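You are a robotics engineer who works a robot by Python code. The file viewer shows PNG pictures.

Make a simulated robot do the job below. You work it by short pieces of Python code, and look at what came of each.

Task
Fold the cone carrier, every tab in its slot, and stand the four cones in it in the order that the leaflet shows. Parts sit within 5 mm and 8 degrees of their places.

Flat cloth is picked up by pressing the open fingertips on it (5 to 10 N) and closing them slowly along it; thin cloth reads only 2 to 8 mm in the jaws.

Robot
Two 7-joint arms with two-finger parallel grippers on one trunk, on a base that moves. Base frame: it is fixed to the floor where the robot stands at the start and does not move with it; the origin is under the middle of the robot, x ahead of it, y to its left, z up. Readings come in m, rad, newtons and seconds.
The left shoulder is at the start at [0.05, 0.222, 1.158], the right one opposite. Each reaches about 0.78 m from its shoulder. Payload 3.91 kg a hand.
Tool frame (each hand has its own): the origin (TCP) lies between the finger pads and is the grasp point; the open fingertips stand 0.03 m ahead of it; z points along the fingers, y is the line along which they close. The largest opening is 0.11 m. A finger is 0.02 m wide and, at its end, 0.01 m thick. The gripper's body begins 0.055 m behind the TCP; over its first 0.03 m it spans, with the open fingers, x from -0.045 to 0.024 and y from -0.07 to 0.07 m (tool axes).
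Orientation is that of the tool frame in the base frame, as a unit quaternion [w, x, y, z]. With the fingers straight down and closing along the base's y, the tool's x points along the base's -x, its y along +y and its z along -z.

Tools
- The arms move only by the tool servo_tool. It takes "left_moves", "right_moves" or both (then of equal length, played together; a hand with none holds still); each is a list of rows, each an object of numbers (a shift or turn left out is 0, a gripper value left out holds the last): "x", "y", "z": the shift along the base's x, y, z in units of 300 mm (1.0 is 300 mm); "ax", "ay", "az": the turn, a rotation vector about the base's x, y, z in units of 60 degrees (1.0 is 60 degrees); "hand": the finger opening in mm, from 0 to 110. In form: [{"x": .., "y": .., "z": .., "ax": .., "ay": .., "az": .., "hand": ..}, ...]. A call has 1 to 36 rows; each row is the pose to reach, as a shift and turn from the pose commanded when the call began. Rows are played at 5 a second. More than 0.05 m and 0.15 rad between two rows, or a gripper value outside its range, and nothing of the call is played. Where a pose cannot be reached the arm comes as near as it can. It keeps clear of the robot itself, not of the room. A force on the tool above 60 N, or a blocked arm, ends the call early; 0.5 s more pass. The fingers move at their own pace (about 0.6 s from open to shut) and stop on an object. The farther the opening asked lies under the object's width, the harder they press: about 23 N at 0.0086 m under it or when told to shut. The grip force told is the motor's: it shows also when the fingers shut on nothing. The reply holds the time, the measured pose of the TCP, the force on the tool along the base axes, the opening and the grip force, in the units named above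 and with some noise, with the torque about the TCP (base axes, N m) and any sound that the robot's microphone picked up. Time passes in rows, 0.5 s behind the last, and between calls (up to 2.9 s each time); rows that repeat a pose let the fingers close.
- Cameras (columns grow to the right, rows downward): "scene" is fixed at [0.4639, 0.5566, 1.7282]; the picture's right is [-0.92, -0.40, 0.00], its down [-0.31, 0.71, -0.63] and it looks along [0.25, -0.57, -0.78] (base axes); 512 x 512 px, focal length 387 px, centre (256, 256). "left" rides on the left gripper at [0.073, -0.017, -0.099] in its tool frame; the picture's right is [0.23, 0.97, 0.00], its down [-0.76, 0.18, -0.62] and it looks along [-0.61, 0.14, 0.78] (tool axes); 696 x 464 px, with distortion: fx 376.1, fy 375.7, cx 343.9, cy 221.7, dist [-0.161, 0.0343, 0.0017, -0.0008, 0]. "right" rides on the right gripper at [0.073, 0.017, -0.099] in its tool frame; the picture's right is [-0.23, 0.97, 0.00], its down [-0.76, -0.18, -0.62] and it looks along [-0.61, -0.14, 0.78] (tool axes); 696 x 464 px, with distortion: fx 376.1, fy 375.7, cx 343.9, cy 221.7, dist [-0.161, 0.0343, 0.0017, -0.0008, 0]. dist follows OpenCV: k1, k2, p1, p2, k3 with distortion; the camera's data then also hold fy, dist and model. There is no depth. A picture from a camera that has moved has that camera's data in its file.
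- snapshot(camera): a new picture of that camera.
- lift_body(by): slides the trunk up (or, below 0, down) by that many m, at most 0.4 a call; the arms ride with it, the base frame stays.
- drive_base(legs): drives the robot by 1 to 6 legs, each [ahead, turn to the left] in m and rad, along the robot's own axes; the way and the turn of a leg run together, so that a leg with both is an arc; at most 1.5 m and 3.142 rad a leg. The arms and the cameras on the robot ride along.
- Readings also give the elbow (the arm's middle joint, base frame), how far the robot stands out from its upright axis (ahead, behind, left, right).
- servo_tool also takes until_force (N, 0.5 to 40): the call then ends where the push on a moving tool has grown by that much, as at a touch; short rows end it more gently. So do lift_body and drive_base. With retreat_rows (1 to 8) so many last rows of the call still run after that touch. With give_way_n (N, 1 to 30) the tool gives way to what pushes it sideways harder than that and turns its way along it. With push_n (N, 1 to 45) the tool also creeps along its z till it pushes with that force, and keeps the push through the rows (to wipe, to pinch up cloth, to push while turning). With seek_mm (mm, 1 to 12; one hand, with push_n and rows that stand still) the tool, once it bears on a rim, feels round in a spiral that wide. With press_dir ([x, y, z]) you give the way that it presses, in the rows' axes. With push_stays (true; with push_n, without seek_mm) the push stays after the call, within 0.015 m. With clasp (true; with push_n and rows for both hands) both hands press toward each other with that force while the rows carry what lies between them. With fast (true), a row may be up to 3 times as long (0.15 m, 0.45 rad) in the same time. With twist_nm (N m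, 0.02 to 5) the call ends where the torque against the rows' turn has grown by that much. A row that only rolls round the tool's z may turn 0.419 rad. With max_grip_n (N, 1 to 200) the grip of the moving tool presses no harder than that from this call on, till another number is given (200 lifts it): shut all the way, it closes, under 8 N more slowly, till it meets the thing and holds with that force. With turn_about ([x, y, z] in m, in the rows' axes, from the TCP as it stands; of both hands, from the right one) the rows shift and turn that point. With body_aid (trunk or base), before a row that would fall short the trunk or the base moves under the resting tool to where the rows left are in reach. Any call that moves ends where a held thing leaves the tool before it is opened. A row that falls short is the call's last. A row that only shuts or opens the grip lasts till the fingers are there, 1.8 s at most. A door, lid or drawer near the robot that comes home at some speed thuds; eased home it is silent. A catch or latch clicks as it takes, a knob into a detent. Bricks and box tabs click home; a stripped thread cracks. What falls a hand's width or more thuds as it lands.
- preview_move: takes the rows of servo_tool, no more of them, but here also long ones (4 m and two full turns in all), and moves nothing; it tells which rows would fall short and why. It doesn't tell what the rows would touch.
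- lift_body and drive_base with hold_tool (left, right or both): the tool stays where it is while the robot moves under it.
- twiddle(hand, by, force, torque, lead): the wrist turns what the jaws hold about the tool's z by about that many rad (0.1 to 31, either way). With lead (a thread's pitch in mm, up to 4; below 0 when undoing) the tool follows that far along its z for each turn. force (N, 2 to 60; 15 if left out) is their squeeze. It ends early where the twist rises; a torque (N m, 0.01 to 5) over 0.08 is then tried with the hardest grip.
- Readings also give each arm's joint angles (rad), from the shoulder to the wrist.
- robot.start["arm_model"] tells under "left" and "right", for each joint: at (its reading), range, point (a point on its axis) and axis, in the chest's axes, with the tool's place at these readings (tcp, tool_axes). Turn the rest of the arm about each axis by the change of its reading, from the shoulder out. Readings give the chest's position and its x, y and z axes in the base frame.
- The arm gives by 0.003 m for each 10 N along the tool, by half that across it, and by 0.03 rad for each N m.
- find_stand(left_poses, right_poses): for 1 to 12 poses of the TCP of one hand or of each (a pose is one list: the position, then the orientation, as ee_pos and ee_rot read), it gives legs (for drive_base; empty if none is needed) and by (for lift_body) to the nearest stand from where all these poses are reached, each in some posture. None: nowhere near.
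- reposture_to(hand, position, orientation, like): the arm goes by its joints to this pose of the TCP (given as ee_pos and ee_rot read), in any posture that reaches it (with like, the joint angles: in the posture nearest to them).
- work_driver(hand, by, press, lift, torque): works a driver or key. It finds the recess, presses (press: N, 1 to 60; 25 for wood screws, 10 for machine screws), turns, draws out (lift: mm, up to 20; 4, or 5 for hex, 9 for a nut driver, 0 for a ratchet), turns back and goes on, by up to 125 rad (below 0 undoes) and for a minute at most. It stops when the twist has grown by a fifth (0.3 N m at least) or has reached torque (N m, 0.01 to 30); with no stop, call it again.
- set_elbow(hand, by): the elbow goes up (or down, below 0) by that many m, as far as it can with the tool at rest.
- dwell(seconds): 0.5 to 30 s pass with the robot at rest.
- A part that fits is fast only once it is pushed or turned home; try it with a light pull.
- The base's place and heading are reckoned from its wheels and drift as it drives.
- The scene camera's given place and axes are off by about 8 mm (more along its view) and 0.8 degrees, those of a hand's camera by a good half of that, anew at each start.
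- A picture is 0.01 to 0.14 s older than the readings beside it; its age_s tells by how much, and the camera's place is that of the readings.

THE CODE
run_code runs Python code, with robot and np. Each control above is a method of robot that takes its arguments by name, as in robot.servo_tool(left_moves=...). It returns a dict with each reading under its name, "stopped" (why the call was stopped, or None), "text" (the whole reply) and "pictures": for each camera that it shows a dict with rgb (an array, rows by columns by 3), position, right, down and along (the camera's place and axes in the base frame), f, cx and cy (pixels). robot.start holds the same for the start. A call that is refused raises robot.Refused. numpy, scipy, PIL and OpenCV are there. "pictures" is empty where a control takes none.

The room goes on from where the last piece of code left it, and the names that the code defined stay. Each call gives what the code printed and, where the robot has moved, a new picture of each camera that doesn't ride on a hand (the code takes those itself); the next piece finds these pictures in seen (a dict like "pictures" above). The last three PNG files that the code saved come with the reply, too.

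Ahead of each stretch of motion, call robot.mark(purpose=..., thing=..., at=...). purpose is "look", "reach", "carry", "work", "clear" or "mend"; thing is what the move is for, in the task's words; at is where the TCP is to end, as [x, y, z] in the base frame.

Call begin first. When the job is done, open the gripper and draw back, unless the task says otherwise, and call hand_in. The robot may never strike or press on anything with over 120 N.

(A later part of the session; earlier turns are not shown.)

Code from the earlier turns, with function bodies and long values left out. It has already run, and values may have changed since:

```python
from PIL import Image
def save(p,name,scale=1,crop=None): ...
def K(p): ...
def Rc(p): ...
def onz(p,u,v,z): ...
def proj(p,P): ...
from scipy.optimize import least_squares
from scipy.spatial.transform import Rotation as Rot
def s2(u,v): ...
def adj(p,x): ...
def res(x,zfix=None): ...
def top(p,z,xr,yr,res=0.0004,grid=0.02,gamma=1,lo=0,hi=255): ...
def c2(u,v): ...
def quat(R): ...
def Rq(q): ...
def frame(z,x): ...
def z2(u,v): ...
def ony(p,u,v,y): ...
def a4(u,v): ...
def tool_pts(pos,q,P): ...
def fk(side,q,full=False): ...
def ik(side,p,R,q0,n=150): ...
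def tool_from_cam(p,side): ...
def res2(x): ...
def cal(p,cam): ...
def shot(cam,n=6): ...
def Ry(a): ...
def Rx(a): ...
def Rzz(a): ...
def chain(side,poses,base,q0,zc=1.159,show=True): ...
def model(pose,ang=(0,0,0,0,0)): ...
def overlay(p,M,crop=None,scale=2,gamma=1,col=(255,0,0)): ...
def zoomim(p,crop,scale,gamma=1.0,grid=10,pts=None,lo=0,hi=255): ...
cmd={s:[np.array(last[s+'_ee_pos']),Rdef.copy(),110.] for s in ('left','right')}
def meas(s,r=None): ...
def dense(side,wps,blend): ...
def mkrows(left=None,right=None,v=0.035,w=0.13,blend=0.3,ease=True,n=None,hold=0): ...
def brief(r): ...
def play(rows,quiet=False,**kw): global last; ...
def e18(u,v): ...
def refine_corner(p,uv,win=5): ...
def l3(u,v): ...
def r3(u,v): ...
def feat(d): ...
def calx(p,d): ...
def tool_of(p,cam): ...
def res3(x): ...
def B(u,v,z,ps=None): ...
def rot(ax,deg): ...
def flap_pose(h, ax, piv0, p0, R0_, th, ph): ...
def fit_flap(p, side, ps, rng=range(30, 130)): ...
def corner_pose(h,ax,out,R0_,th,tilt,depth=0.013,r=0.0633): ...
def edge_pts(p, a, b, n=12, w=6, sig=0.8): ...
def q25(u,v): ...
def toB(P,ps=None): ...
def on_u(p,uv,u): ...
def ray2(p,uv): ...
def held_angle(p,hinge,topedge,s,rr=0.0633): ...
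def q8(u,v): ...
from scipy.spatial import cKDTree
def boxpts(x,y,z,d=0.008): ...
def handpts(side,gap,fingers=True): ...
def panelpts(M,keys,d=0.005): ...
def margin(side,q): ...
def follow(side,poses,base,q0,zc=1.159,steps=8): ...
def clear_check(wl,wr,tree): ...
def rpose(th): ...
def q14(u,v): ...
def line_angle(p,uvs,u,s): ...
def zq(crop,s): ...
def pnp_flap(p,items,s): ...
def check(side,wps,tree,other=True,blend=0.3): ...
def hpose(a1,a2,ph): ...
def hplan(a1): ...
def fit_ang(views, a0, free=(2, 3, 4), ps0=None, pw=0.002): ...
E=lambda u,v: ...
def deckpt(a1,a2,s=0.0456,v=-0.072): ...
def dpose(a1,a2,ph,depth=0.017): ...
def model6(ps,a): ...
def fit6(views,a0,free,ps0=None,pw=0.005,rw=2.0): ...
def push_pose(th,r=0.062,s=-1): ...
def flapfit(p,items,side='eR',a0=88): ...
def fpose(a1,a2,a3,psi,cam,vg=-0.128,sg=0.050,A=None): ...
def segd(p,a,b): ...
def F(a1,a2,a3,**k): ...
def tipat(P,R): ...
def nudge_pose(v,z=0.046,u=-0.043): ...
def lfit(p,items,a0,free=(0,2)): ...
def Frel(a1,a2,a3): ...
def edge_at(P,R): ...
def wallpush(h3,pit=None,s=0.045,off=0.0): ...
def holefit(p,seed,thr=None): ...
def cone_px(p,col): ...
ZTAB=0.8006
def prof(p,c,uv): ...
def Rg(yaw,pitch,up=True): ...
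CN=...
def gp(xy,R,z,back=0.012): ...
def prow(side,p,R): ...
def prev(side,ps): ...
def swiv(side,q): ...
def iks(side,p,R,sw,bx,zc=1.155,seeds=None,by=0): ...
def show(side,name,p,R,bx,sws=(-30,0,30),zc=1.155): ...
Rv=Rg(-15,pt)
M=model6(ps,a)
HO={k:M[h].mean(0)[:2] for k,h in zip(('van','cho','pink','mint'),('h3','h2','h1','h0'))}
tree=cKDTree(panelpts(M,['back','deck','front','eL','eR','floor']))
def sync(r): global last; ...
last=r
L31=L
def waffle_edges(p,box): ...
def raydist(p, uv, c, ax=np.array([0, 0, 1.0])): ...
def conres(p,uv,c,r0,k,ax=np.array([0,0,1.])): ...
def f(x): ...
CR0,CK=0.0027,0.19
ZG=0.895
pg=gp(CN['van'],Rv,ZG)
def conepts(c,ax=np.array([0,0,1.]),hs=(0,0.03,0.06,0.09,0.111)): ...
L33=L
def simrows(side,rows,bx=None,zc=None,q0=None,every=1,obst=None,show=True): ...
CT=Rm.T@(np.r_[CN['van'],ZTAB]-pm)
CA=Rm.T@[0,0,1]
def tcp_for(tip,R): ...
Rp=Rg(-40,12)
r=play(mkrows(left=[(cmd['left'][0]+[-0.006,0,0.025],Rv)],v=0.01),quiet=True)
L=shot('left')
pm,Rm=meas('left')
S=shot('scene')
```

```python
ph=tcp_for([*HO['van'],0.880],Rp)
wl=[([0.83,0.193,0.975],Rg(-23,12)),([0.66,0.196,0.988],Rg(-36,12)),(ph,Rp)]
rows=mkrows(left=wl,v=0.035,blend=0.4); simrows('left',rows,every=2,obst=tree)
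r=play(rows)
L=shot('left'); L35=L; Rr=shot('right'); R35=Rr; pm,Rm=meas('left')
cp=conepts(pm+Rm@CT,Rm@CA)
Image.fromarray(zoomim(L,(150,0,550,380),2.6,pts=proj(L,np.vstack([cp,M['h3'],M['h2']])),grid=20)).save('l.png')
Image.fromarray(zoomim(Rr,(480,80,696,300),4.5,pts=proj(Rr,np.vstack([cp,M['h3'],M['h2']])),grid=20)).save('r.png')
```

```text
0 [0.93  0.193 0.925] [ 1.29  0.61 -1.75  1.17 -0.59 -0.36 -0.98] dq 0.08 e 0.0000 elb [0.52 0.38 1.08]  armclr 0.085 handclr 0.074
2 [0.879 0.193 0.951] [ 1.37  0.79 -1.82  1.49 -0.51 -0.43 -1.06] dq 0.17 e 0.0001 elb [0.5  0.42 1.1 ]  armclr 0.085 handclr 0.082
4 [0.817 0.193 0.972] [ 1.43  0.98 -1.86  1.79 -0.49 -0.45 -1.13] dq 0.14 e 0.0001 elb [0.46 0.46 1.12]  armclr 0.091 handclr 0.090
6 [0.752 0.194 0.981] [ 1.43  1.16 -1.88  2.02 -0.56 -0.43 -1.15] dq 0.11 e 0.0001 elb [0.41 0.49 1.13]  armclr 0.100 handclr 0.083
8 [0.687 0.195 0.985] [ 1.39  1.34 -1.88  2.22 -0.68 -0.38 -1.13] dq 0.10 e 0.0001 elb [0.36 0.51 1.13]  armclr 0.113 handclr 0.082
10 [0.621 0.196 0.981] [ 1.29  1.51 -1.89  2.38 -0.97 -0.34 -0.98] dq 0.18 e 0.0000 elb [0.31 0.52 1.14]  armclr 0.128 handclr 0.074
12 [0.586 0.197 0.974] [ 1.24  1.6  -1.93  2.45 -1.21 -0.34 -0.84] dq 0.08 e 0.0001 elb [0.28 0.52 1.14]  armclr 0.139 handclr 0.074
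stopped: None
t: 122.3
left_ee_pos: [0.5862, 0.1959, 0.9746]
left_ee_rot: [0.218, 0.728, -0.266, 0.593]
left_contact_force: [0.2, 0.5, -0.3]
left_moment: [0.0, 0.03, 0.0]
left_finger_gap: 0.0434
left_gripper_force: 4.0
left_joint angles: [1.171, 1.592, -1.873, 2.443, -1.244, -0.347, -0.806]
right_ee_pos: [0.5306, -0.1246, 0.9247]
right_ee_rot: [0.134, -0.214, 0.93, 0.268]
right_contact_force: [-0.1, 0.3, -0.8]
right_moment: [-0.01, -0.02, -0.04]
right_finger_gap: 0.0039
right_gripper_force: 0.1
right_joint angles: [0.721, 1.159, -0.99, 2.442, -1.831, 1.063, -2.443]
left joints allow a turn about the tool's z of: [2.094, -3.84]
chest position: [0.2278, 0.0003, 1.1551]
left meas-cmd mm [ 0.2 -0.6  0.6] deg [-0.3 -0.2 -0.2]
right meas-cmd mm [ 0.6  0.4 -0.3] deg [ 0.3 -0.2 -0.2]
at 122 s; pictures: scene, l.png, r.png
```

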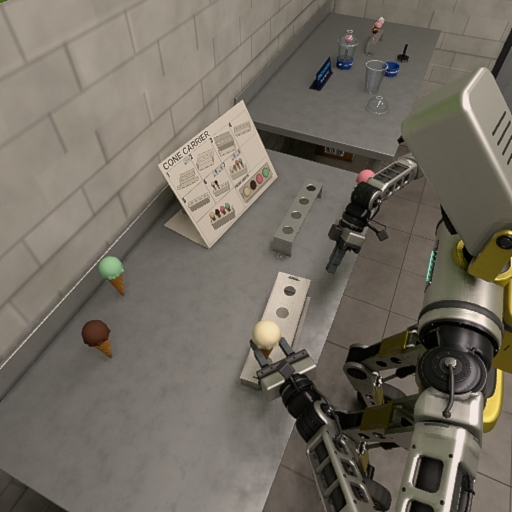

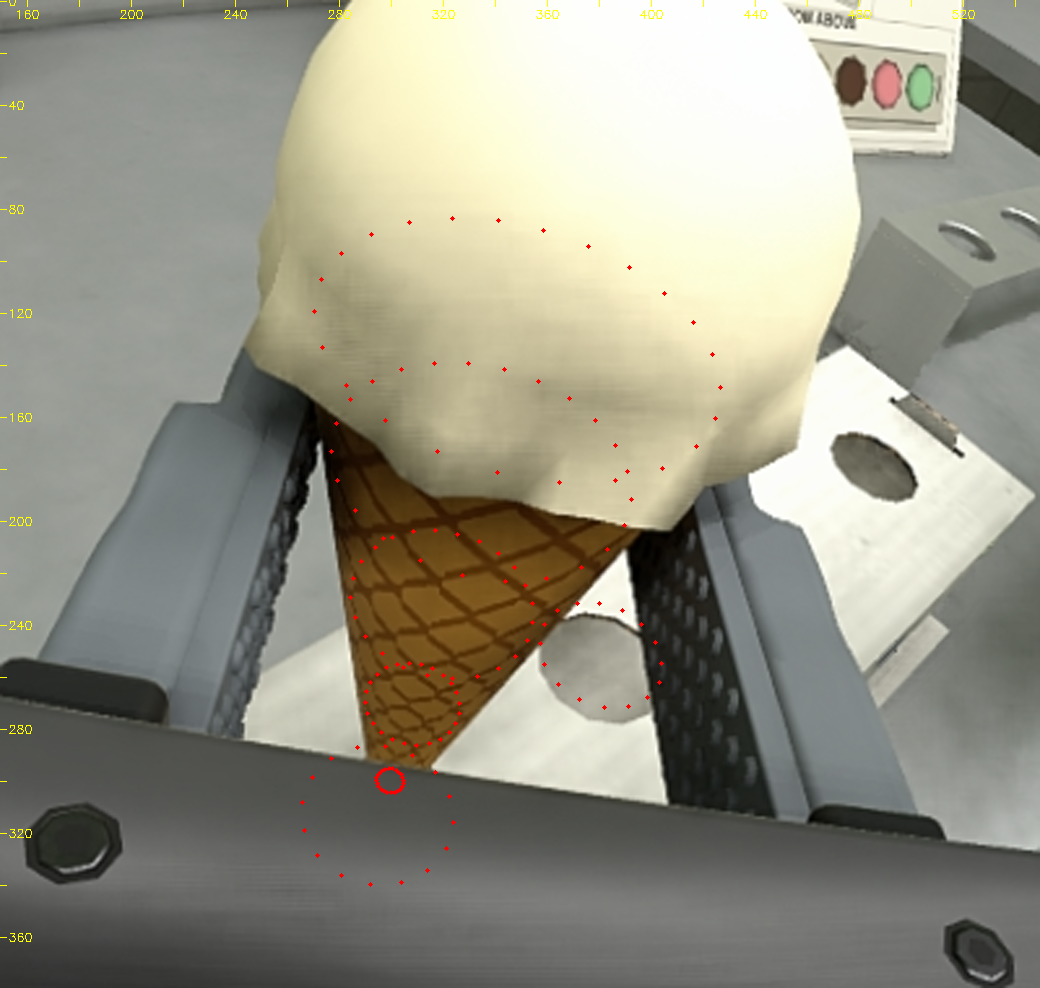

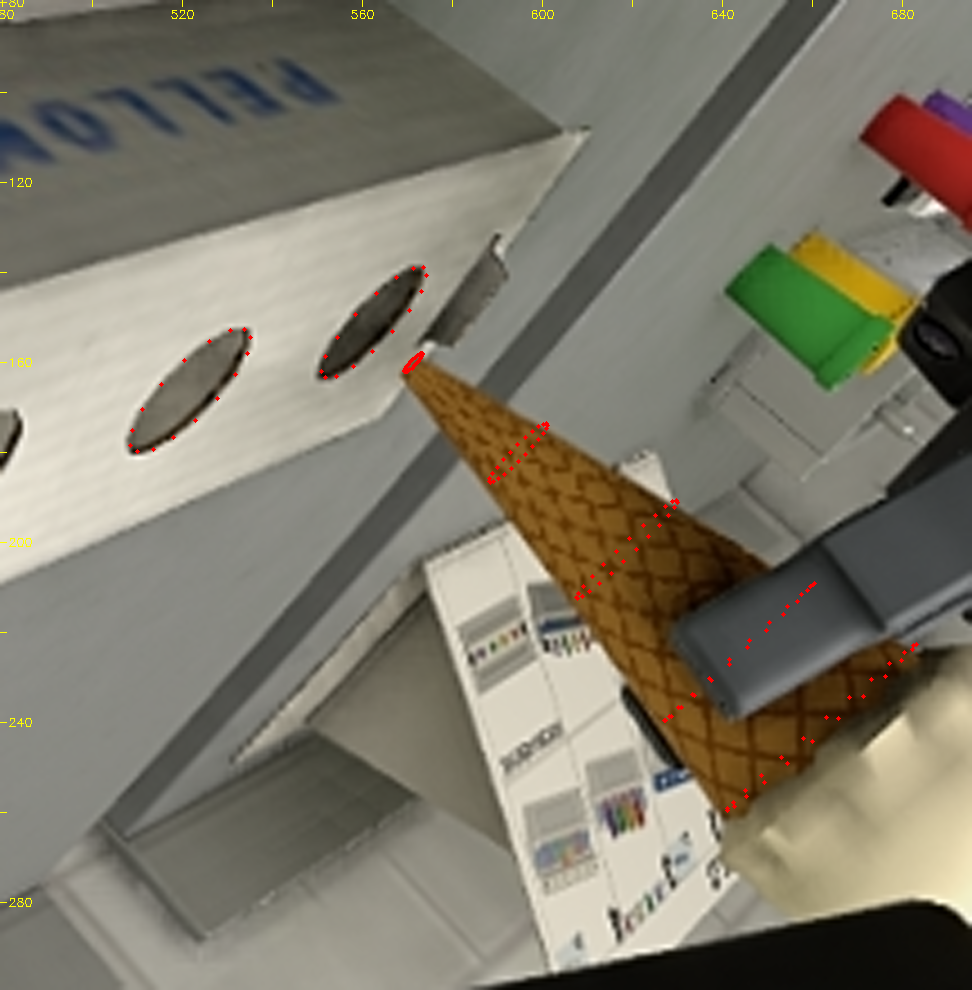

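```python
def incam(p,X): return Rc(p)@(np.array(X)-np.array(p['position']))
def fromcam(p,x): return Rc(p).T@x+np.array(p['position'])
tipc=incam(L33,np.r_[CN['van'],ZTAB]); axc=Rc(L33)@[0,0,1]
for p in (L35,shot('left')):
    print('tip',fromcam(p,tipc),'axis',Rc(p).T@axc,'tool',tool_of(p['raw'],'left')[0])
    print(' h0',onz(p,485.7,179.3,0.8675),M['h0'].mean(0),' h2',onz(p,380.5,256.5,0.8678),M['h2'].mean(0),'corner',onz(p,547,190,0.8675),M['deck'][1],onz(p,475.5,132.5,0.8675),M['deck'][0])
L=p
Image.fromarray(zoomim(L,(330,110,560,300),4.5,pts=proj(L,np.vstack([M['h0'],M['h1'],M['h2'],M['deck']])),grid=20)).save('l.png')
print(pm+Rm@CT)
```

```text
tip [0.5938 0.1892 0.8798] axis [0.0008 0.0046 1.    ] tool [0.5852 0.1973 0.9731]
 h0 [ 0.6122 -0.0213  0.8675] [ 0.6167 -0.0258  0.8672]  h2 [0.5988 0.1208 0.8678] [0.6023 0.1175 0.8677] corner [ 0.573  -0.0778  0.8675] [ 0.5783 -0.0839  0.867 ] [ 0.6625 -0.0713  0.8675] [ 0.6679 -0.0749  0.8671]
tip [0.5938 0.1892 0.8798] axis [0.0008 0.0046 1.    ] tool [0.5852 0.1973 0.9731]
 h0 [ 0.6122 -0.0213  0.8675] [ 0.6167 -0.0258  0.8672]  h2 [0.5988 0.1208 0.8678] [0.6023 0.1175 0.8677] corner [ 0.573  -0.0778  0.8675] [ 0.5783 -0.0839  0.867 ] [ 0.6625 -0.0713  0.8675] [ 0.6679 -0.0749  0.8671]
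[0.5956 0.1879 0.8807]
at 122 s; pictures: l.png
```

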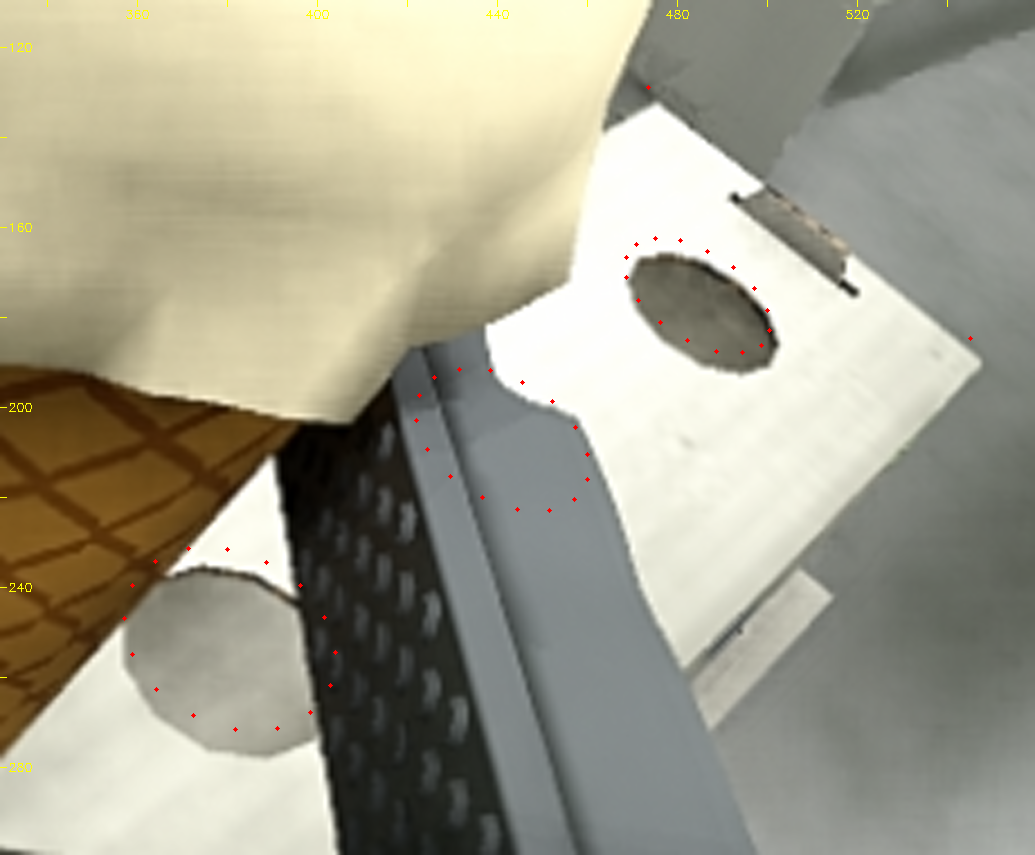

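```python
def ringres(p,pts,c,rad=0.016):
    return np.array([np.linalg.norm(onz(p,u,v,c[2])[:2]-c[:2])-rad for u,v in pts])
def relfit(p,items,rings=(),sp=0.003,sr=0.4):
    def f(e):
        q=adj(p,e); r=list(e[:3]/sp)+list(e[3:]/np.radians(sr))
        for X,uv in items: r+=list((proj(q,X)[0]-uv)/0.5)
        for c,pts in rings: r+=list(ringres(q,pts,c)/0.0005)
        return np.array(r)
    so=least_squares(f,np.zeros(6),x_scale=[1e-3]*3+[1e-2]*3); return adj(p,so.x),so
h2pts=[(357,254),(362.5,266),(372,274),(387,277.6),(398,274.5),(395,243),(385,237.5),(374,235.5)]
q,so=relfit(L,[(M['h0'].mean(0),(485.7,179.2)),(M['deck'][1],(547.5,190)),(M['deck'][0],(475.5,132.3))],[(M['h2'].mean(0),h2pts)])
print(so.x.round(4),so.fun[6:].round(1)); t=fromcam(q,tipc); print('tip',t,'axis',Rc(q).T@axc,'off mm',1000*(t[:2]-HO['van']))
```

```text
[ 0.0026 -0.0024 -0.0006 -0.0044  0.0023  0.0078] [ 1.2 -0.  -0.6 -0.9 -0.3  0.6  0.2 -0.1  0.2  0.2  0.6  0.2  0.   0.7]
tip [0.5966 0.1865 0.8794] axis [0.003 0.009 1.   ] off mm [ 1.5503 -2.591 ]
at 122 s; pictures: none, as the robot has not moved
```

```python
corr=np.array([-0.0008,0.0014,0])
p1=tcp_for([*HO['van'],0.822],Rp)+corr
r=play(mkrows(left=[(p1,Rp)],v=0.016))
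L=shot('left'); L36=L; Rr=shot('right'); pm,Rm=meas('left')
cp=conepts(pm+Rm@CT,Rm@CA)
Image.fromarray(zoomim(L,(220,170,420,320),5,pts=proj(L,M['h3']),grid=20)).save('l.png')
Image.fromarray(zoomim(Rr,(480,80,696,300),4.5,pts=proj(Rr,np.vstack([M['h3'],M['h2']])),grid=20)).save('r.png')
```

```text
stopped: None
t: 123.9
left_ee_pos: [0.5879, 0.1975, 0.9162]
left_ee_rot: [0.216, 0.729, -0.265, 0.593]
left_contact_force: [-0.4, 0.3, 0.3]
left_moment: [0.04, 0.01, -0.01]
left_finger_gap: 0.0434
left_gripper_force: 3.9
left_joint angles: [1.052, 1.463, -1.943, 2.293, -1.48, -0.497, -0.667]
right_ee_pos: [0.5306, -0.1246, 0.9247]
right_ee_rot: [0.134, -0.214, 0.93, 0.268]
right_contact_force: [0.1, -0.1, 0.2]
right_moment: [0.0, -0.01, 0.0]
right_finger_gap: 0.0039
right_gripper_force: 0.1
right_joint angles: [0.721, 1.159, -0.99, 2.443, -1.831, 1.063, -2.442]
left joints allow a turn about the tool's z of: [2.269, -3.665]
chest position: [0.2278, 0.0003, 1.1551]
left meas-cmd mm [ 2.7 -0.4  0.2] deg [-0.2 -0.2  0. ]
right meas-cmd mm [ 0.6  0.4 -0.3] deg [ 0.3 -0.2 -0.2]
at 124 s; pictures: scene, l.png, r.png
```

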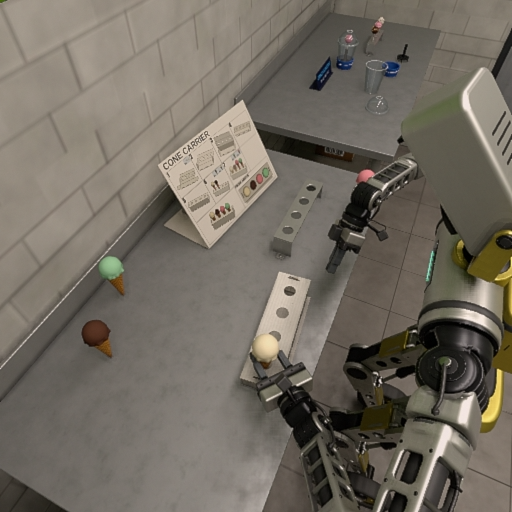

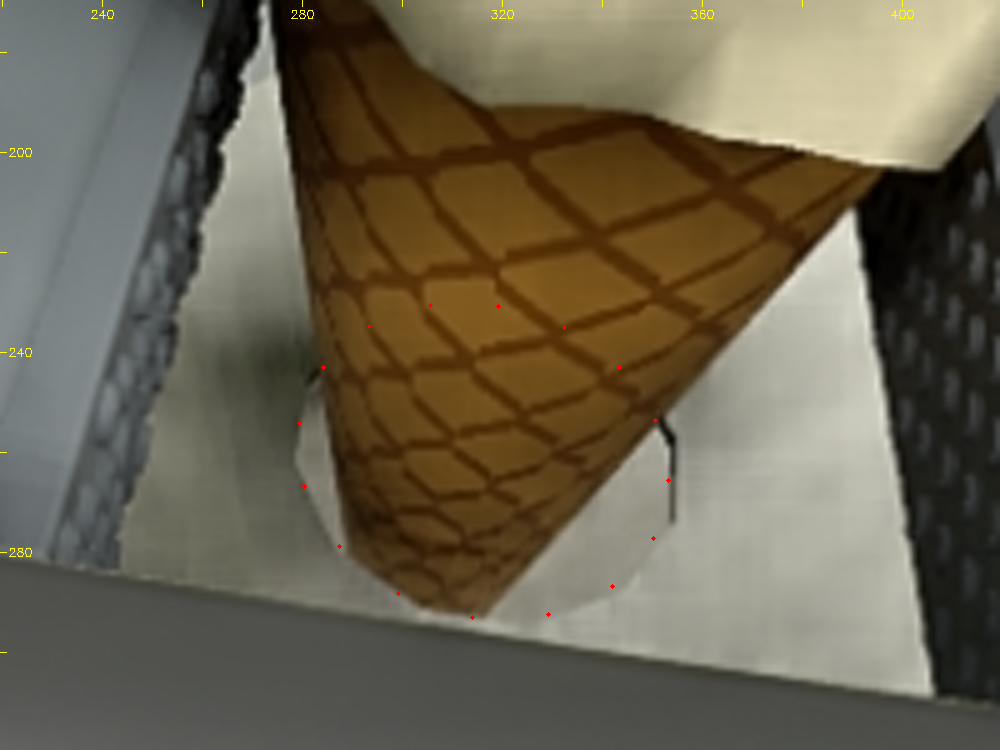

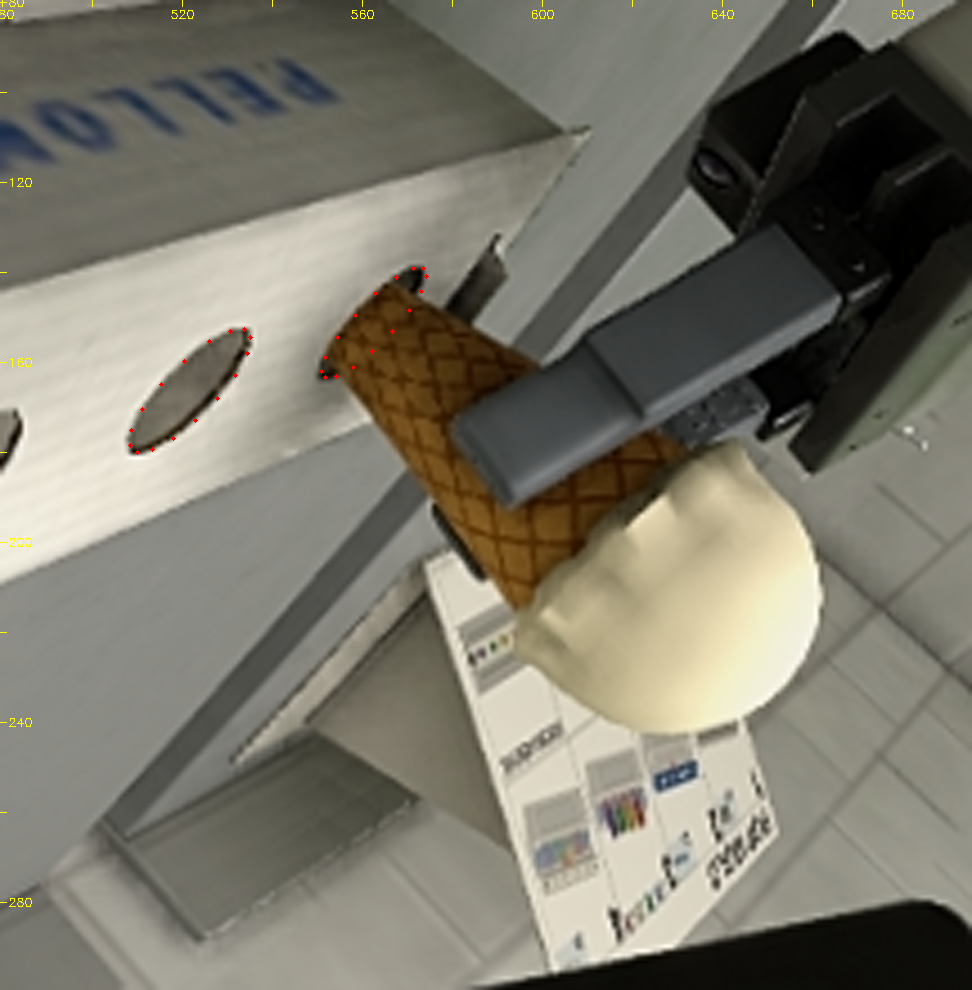

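```python
pts=[(280.5,247),(278.6,262),(283,272),(288.5,280),(297,287),(304,291),(330,292.3),(346,285),(354.5,274),(354.6,258)]
P=np.array([onz(L,u,v,0.868)[:2] for u,v in pts]); so=least_squares(lambda c:np.linalg.norm(P-c[:2],axis=1)-c[2],[*HO['van'],0.016]); print(so.x)
t=fromcam(L,tipc); a_=Rc(L).T@axc; atdeck=t+a_*(0.868-t[2])/a_[2]; off=atdeck[:2]-so.x[:2]; print(t,atdeck,off*1000)
p2=cmd['left'][0]+np.r_[-off*0.9,-(t[2]-0.8015)]
print(p2-cmd['left'][0])
r=play(mkrows(left=[(cmd['left'][0]+np.r_[-off*0.9,-0.008],Rp),(p2,Rp)],v=0.005,ease=False,blend=0),until_force=2)
L=shot('left'); L37=L; Rr=shot('right'); pm,Rm=meas('left'); print('tip',pm+Rm@CT)
Image.fromarray(zoomim(L,(220,120,460,320),4,pts=proj(L,M['h3']),grid=20)).save('l.png')
Image.fromarray(zoomim(Rr,(480,80,696,300),4.5,pts=proj(Rr,np.vstack([M['h3'],M['h2']])),grid=20)).save('r.png')
```

```text
[0.5952 0.1885 0.0167]
[0.5969 0.1898 0.8239] [0.5968 0.19   0.868 ] [1.5889 1.55  ]
[-0.0014 -0.0014 -0.0224]
stopped: stopped in row 5 (left hand): the force on the tool changed by as much as was asked; the commanded pose now lies on the row's line, as far along as the tool got
t: 125.6
left_ee_pos: [0.5837, 0.1968, 0.8961]
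left_ee_rot: [0.214, 0.73, -0.267, 0.592]
left_contact_force: [0.2, 0.7, -0.9]
left_moment: [0.02, 0.0, 0.0]
left_finger_gap: 0.0431
left_gripper_force: 4.2
left_joint angles: [1.007, 1.412, -1.958, 2.248, -1.503, -0.55, -0.675]
right_ee_pos: [0.5306, -0.1246, 0.9247]
right_ee_rot: [0.134, -0.214, 0.93, 0.268]
right_contact_force: [-0.3, -0.2, -0.1]
right_moment: [-0.02, 0.0, -0.03]
right_finger_gap: 0.0039
right_gripper_force: 0.1
right_joint angles: [0.721, 1.159, -0.99, 2.442, -1.831, 1.063, -2.442]
left joints allow a turn about the tool's z of: [2.269, -3.665]
chest position: [0.2278, 0.0003, 1.1551]
stopped in row 5 (left hand): the force on the tool changed by as much as was asked; the commanded pose now lies on the row's line, as far along as the tool got
left meas-cmd mm [0. 0. 0.] deg [0. 0. 0.]
right meas-cmd mm [ 0.6  0.4 -0.3] deg [ 0.3 -0.2 -0.2]
tip [0.593  0.1897 0.8021]
at 126 s; pictures: scene, l.png, r.png
```

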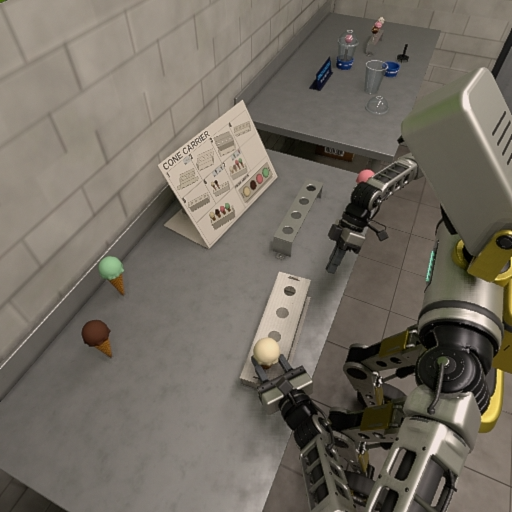

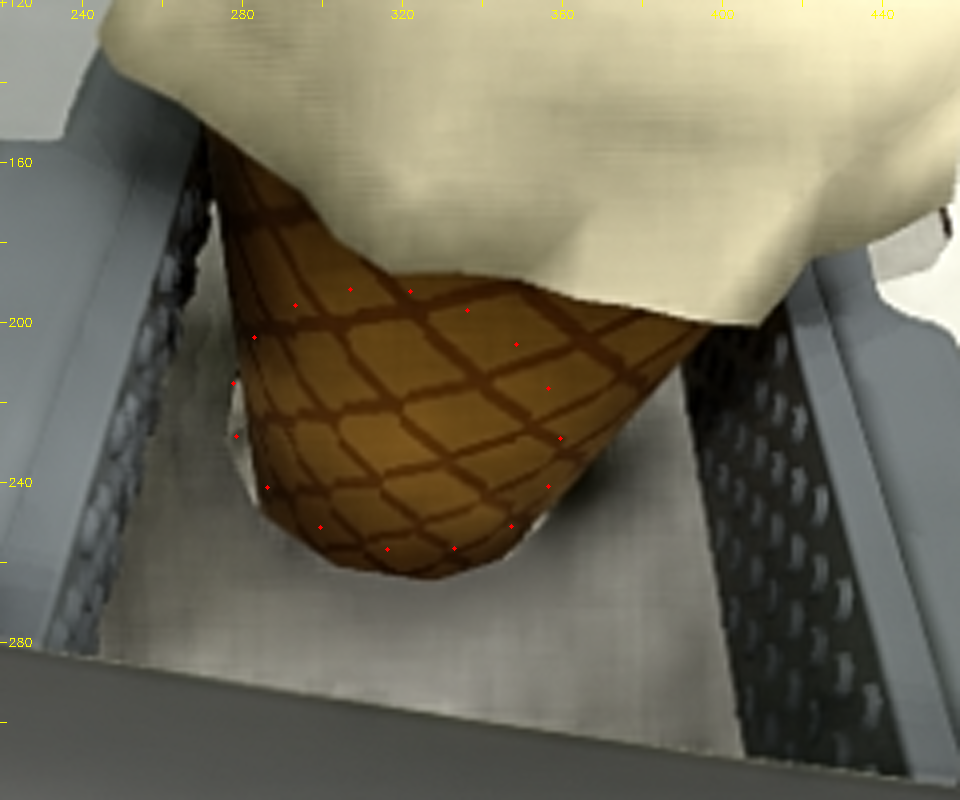

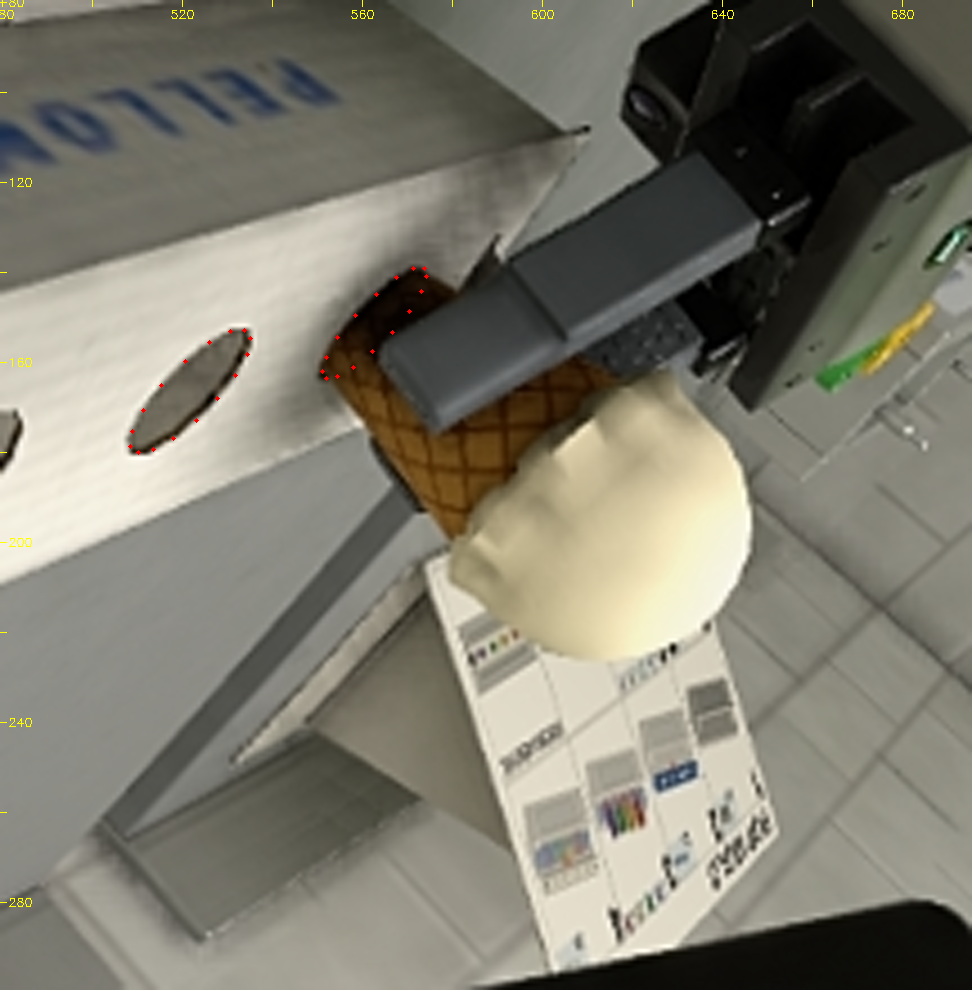

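```python
def conecloud(xy,z0=ZTAB):
    P=[]
    for h in np.arange(0,0.112,0.005):
        P+=[(xy[0]+(CR0+CK*h)*np.cos(t),xy[1]+(CR0+CK*h)*np.sin(t),z0+h) for t in np.linspace(0,2*np.pi,24,endpoint=False)]
    for h,r_ in ((0.112,0.028),(0.113,0.032),(0.118,0.032),(0.124,0.030),(0.13,0.030),(0.137,0.029),(0.143,0.027),(0.149,0.023),(0.154,0.017),(0.158,0.009),(0.16,0.001)):
        P+=[(xy[0]+r_*np.cos(t),xy[1]+r_*np.sin(t),z0+h) for t in np.linspace(0,2*np.pi,40,endpoint=False)]
    return np.array(P)
def fitcone(p,box,c0,lmin=None,rmin=None,ymax=None):
    Le,Re=waffle_edges(p,box); y0=Le[0,1]; y1=Le[-1,1]-5 if ymax is None else ymax
    a=Le[(Le[:,1]>(lmin or y0+30))&(Le[:,1]<y1)][::3]; b=Re[(Re[:,1]>(rmin or y0+30))&(Re[:,1]<y1)][::3]; uv=np.vstack([a,b])
    so=least_squares(lambda x:conres(p,uv,np.r_[x,ZTAB],CR0,CK)[0]*1000,c0,x_scale=1e-3,loss='soft_l1',f_scale=0.3)
    return so.x,np.std(so.fun),Le,Re
c,s,Le,Re=fitcone(L31,(50,40,160,190),CN['cho'],ymax=160); print('choc',c,s)
print('van check',fitcone(L31,(285,70,385,215),CN['van'])[:2])
CN['cho']=c
carr=panelpts(M,['back','deck','front','eL','eR','floor'])
obst=cKDTree(np.vstack([carr,conecloud(HO['van'],0.803),conecloud(CN['cho']),conecloud(CN['mint'])]))
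vobst=cKDTree(conecloud(HO['van'],0.803))
Rc_=Rg(-18,12); pcp=gp(CN['cho'],Rc_,0.92,0.105)
hd=Rp[:,2].copy(); hd[2]=0; hd/=np.linalg.norm(hd); p0=cmd['left'][0].copy()
cmd['left'][2]=62.
wl=[(p0-0.058*hd+[0,0,0.003],Rp,62),([0.56,0.325,0.93],Rg(-34,12),70),([0.70,0.352,0.935],Rg(-24,12),70),(pcp,Rc_,70)]
rows=mkrows(left=wl,v=0.04,blend=0.3); simrows('left',rows,obst=vobst)
print(np.round(check('left',wl,obst)[0]*1000))
```

```text
choc [0.9756 0.3066] 0.16424195547177883
van check (array([0.9583, 0.1894]), np.float64(0.18345854945343196))
0 [0.574 0.205 0.897] [ 0.99  1.46 -1.97  2.26 -1.57 -0.56 -0.63] dq 0.07 e 0.0001 elb [0.32 0.52 1.12]  armclr 0.126 handclr 0.008
1 [0.552 0.224 0.898] [ 0.97  1.55 -2.    2.28 -1.73 -0.58 -0.51] dq 0.16 e 0.0002 elb [0.29 0.52 1.13]  armclr 0.155 handclr 0.016
2 [0.545 0.258 0.907] [ 0.97  1.67 -1.99  2.27 -1.92 -0.58 -0.3 ] dq 0.21 e 0.0000 elb [0.26 0.52 1.15]  armclr 0.183 handclr 0.022
3 [0.553 0.293 0.919] [ 0.98  1.76 -1.94  2.23 -2.04 -0.58 -0.11] dq 0.19 e 0.0002 elb [0.24 0.52 1.17]  armclr 0.203 handclr 0.036
4 [0.573 0.323 0.929] [ 0.99  1.78 -1.87  2.17 -2.08 -0.55  0.02] dq 0.13 e 0.0002 elb [0.24 0.52 1.17]  armclr 0.212 handclr 0.052
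5 [0.609 0.334 0.932] [ 1.04  1.72 -1.84  2.11 -1.99 -0.49  0.02] dq 0.09 e 0.0002 elb [0.25 0.52 1.16]  armclr 0.199 handclr 0.062
6 [0.646 0.342 0.933] [ 1.09  1.64 -1.81  2.03 -1.87 -0.44 -0.03] dq 0.12 e 0.0002 elb [0.27 0.52 1.15]  armclr 0.183 handclr 0.078
7 [0.683 0.348 0.934] [ 1.12  1.55 -1.78  1.95 -1.75 -0.39 -0.09] dq 0.12 e 0.0002 elb [0.3  0.52 1.14]  armclr 0.170 handclr 0.088
8 [0.721 0.349 0.933] [ 1.15  1.45 -1.75  1.85 -1.64 -0.35 -0.15] dq 0.11 e 0.0002 elb [0.33 0.52 1.13]  armclr 0.157 handclr 0.095
9 [0.759 0.348 0.93 ] [ 1.16  1.34 -1.73  1.73 -1.56 -0.32 -0.19] dq 0.11 e 0.0002 elb [0.36 0.51 1.12]  armclr 0.146 handclr 0.106
10 [0.797 0.345 0.927] [ 1.18  1.23 -1.71  1.61 -1.52 -0.3  -0.2 ] dq 0.13 e 0.0002 elb [0.39 0.5  1.11]  armclr 0.141 handclr 0.121
11 [0.834 0.342 0.924] [ 1.2   1.11 -1.7   1.46 -1.53 -0.27 -0.15] dq 0.15 e 0.0000 elb [0.42 0.48 1.1 ]  armclr 0.141 handclr 0.144
12 [0.863 0.34  0.921] [ 1.21  1.02 -1.7   1.33 -1.57 -0.26 -0.08] dq 0.13 e 0.0002 elb [0.44 0.47 1.09]  armclr 0.145 handclr 0.148
13 [0.876 0.339 0.92 ] [ 1.23  0.98 -1.71  1.27 -1.61 -0.26 -0.02] dq 0.06 e 0.0001 elb [0.45 0.46 1.09]  armclr 0.146 handclr 0.149
[ 7.  8.  8.  8.  8. 10. 18. 20. 23. 29. 36. 45. 50. 55. 61. 63. 69. 76. 73. 70. 76. 84. 99. 75. 51.]
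at 126 s; pictures: none, as the robot has not moved
```

```python
wl=[(p0-0.066*hd+[0,0,0.003],Rp,62),([0.555,0.325,0.93],Rg(-34,12),70),([0.70,0.352,0.935],Rg(-24,12),70),(pcp,Rc_,70)]
robot.mark(purpose='clear',thing='vanilla cone',at=[float(x) for x in wl[0][0]])
rows=mkrows(left=[wl[0]],v=0.02,ease=False); rows['left_moves']=[{'hand':62}]+rows['left_moves']
r=play(rows,quiet=True); print(r['stopped'],r['left_finger_gap'],r['left_contact_force'],r.get('heard'))
Lx=shot('left',3); Image.fromarray(zoomim(Lx,(0,0,696,464),1.5,grid=50)).save('l0.png')
assert r['stopped'] is None
robot.mark(purpose='reach',thing='chocolate cone',at=[float(x) for x in pcp])
r=play(mkrows(left=wl[1:],v=0.04,blend=0.35))
L=shot('left'); L38=L; Rr=shot('right')
Image.fromarray(zoomim(L,(150,0,550,380),2.6,pts=proj(L,conepts(np.r_[CN['cho'],ZTAB])),grid=20)).save('l.png')
Image.fromarray(zoomim(Rr,(480,80,696,300),4.5,pts=proj(Rr,np.vstack([M['h3'],M['h2'],conepts(np.r_[HO['van'],0.803],hs=(0.09,0.111))])),grid=20)).save('r.png')
```

```text
left meas-cmd mm [ 1.6 -1.1 -0.9] deg [-0.1  0.3  0.1]
right meas-cmd mm [ 0.6  0.4 -0.3] deg [ 0.3 -0.2 -0.2]
None 0.062 [-0.4, -0.1, -0.6] None
stopped: None
t: 130.4
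left_ee_pos: [0.8781, 0.3391, 0.9203]
left_ee_rot: [0.102, 0.767, -0.118, 0.622]
left_contact_force: [-0.3, 0.3, 0.4]
left_moment: [0.02, -0.03, -0.05]
left_finger_gap: 0.0697
left_gripper_force: 0.0
left_joint angles: [1.223, 0.972, -1.703, 1.26, -1.642, -0.25, 0.014]
right_ee_pos: [0.5306, -0.1246, 0.9248]
right_ee_rot: [0.134, -0.214, 0.93, 0.268]
right_contact_force: [-0.3, 0.6, 0.4]
right_moment: [-0.01, -0.02, -0.01]
right_finger_gap: 0.0039
right_gripper_force: 0.0
right_joint angles: [0.724, 1.159, -0.988, 2.443, -1.827, 1.066, -2.44]
left joints allow a turn about the tool's z of: [3.84, -2.967]
chest position: [0.2271, 0.0002, 1.1529]
left meas-cmd mm [2.4 0.1 0.3] deg [-0.6  0.   0.1]
right meas-cmd mm [ 0.6  0.4 -0.2] deg [ 0.3 -0.2 -0.2]
at 130 s; pictures: scene, l0.png, l.png, r.png
```

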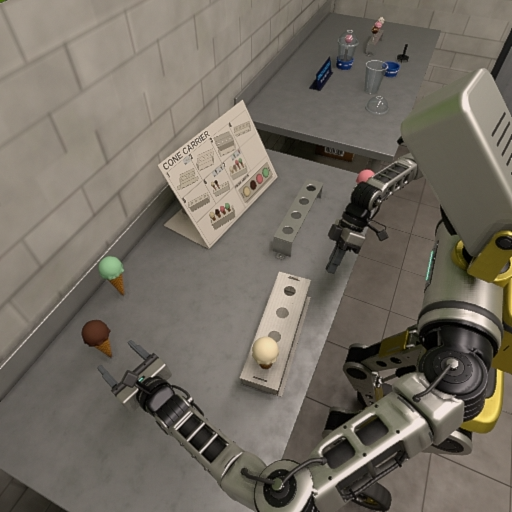

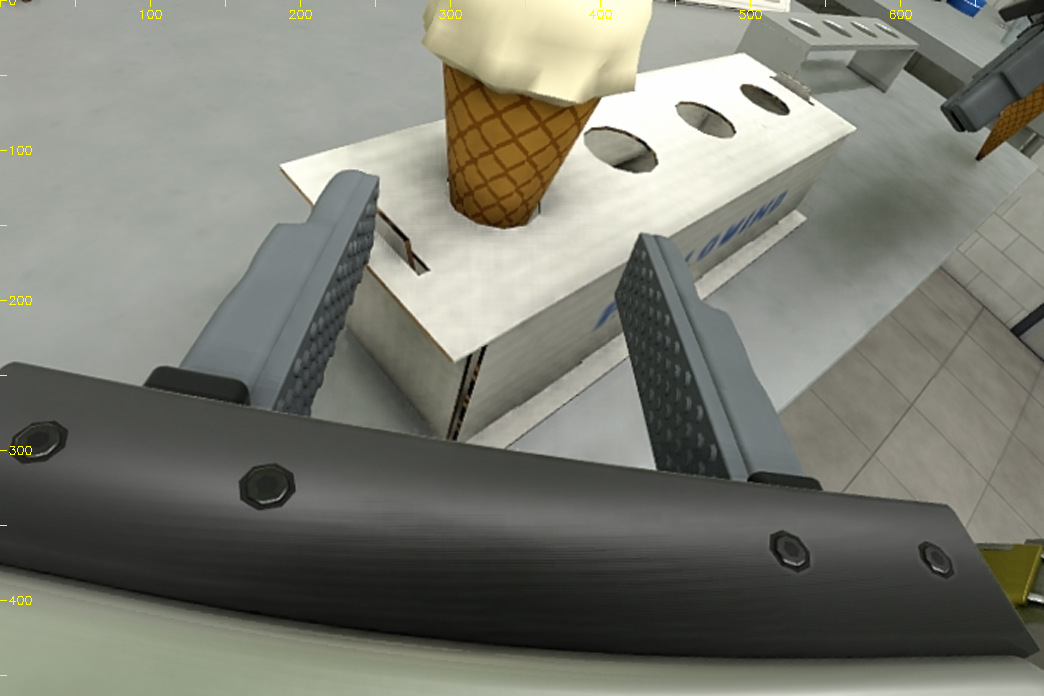

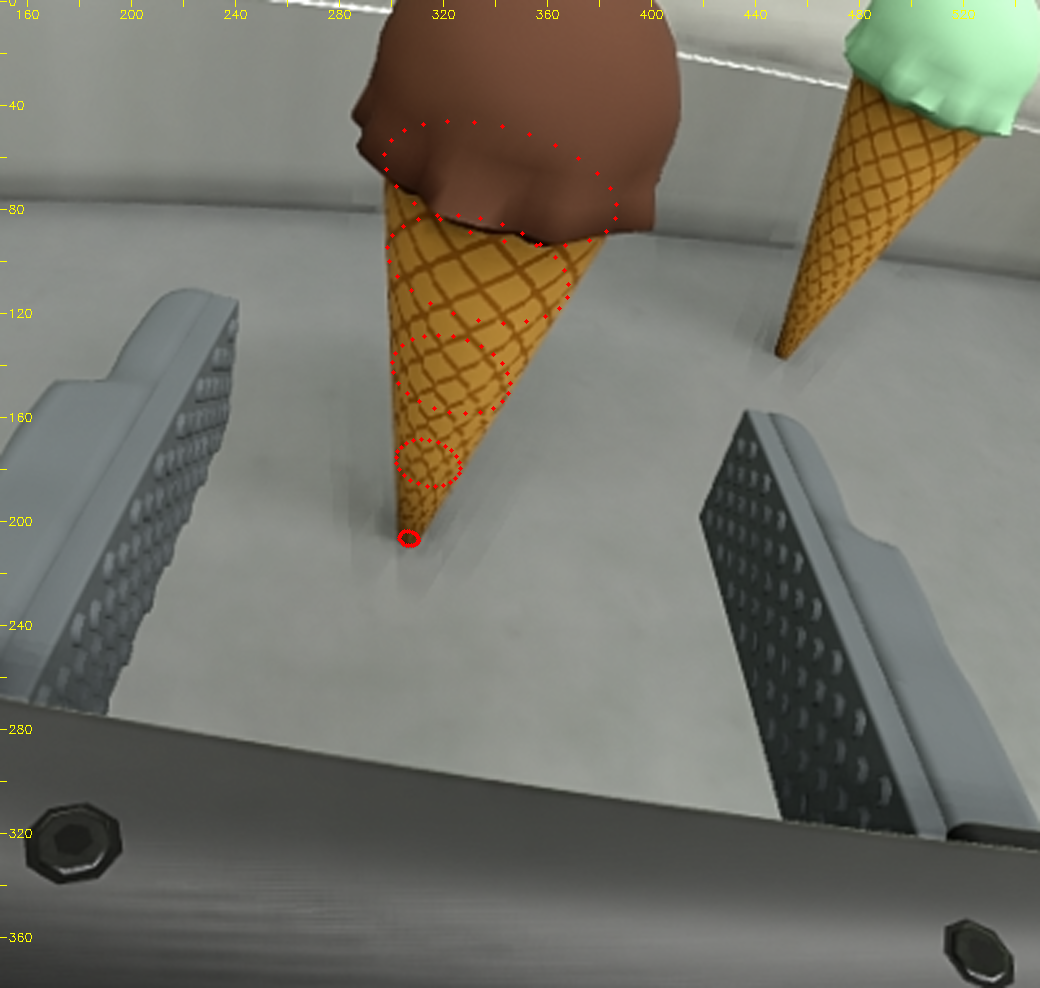

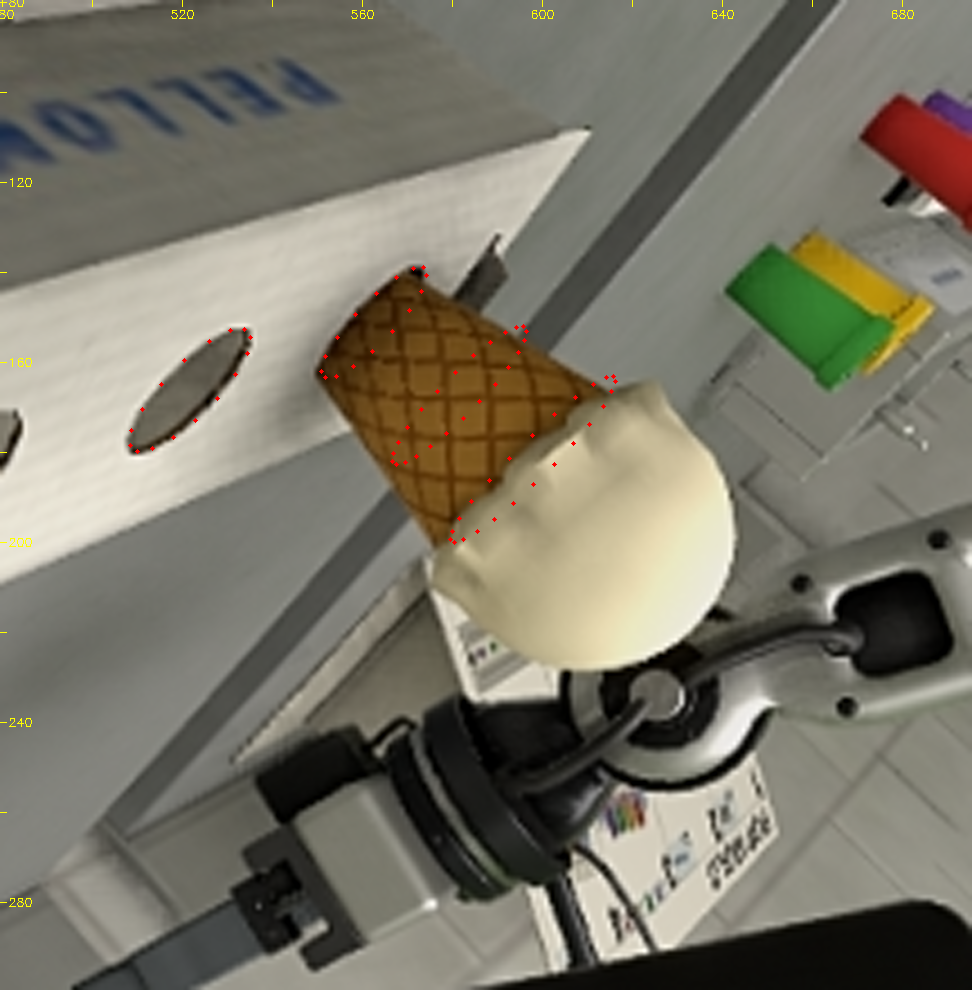

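```python
c,s,Le,Re=fitcone(L38,(285,96,385,215),CN['cho'],lmin=98,rmin=98); print('choc',c,s,onz(L38,306.8,209.5,ZTAB)); CN['cho']=(c+CN['cho'])/2
c,s,Le,Re=fitcone(L38,(440,55,540,142),CN['mint'],lmin=57,rmin=57); print('mint',c,s,onz(L38,450,137.5,ZTAB)); CN['mint']=c
Rc_=Rg(-12,12); pg=gp(CN['cho'],Rc_,ZG)
wl=[(gp(CN['cho'],Rc_,ZG+0.002,0.06),Rc_,60),(pg,Rc_,58)]
rows=mkrows(left=wl,v=0.02,blend=0.25); simrows('left',rows,obst=vobst,every=2)
robot.mark(purpose='reach',thing='chocolate cone',at=[float(x) for x in pg])
r=play(rows,quiet=True); print(r['stopped'])
L=shot('left'); L39=L
c,s,Le,Re=fitcone(L39,(265,205,400,288),CN['cho'],lmin=207,rmin=207); print('choc',c,s)
pm,Rm=meas('left'); print('tip in tool',Rm.T@(np.r_[c,ZTAB]-pm),'in cam',incam(L39,np.r_[c,ZTAB]),tipc)
Image.fromarray(zoomim(L,(150,0,550,380),2.6,pts=proj(L,conepts(np.r_[CN['cho'],ZTAB])),grid=20)).save('l.png')
```

```text
choc [0.9747 0.3068] 0.16176316555694906 [0.9727 0.3071 0.8006]
mint [1.0598 0.1378] 0.2645444683127047 [1.0587 0.1381 0.8006]
0 [0.881 0.336 0.917] [ 1.2   0.96 -1.68  1.24 -1.58 -0.24 -0.07] dq 0.08 e 0.0002 elb [0.45 0.45 1.08]  armclr 0.143 handclr 0.145
2 [0.908 0.323 0.902] [ 1.17  0.83 -1.64  1.12 -1.32 -0.25 -0.32] dq 0.14 e 0.0002 elb [0.47 0.43 1.07]  armclr 0.124 handclr 0.126
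4 [0.943 0.313 0.896] [ 1.18  0.67 -1.65  0.88 -1.51 -0.23 -0.09] dq 0.22 e 0.0001 elb [0.5  0.39 1.06]  armclr 0.112 handclr 0.131
6 [0.963 0.309 0.895] [ 1.24  0.56 -1.79  0.7  -1.71 -0.27  0.23] dq 0.11 e 0.0000 elb [0.52 0.36 1.06]  armclr 0.103 handclr 0.141
left meas-cmd mm [-0.7 -0.4 -0.5] deg [-0.2  0.   0. ]
right meas-cmd mm [ 0.6  0.4 -0.4] deg [ 0.3 -0.2 -0.2]
None
choc [0.9739 0.3066] 0.1072328185035399
tip in tool [-0.0895 -0.0005  0.0306] in cam [-0.0243  0.0429  0.1934] [-0.0233  0.0427  0.1933]
at 132 s; pictures: scene, l.png
```

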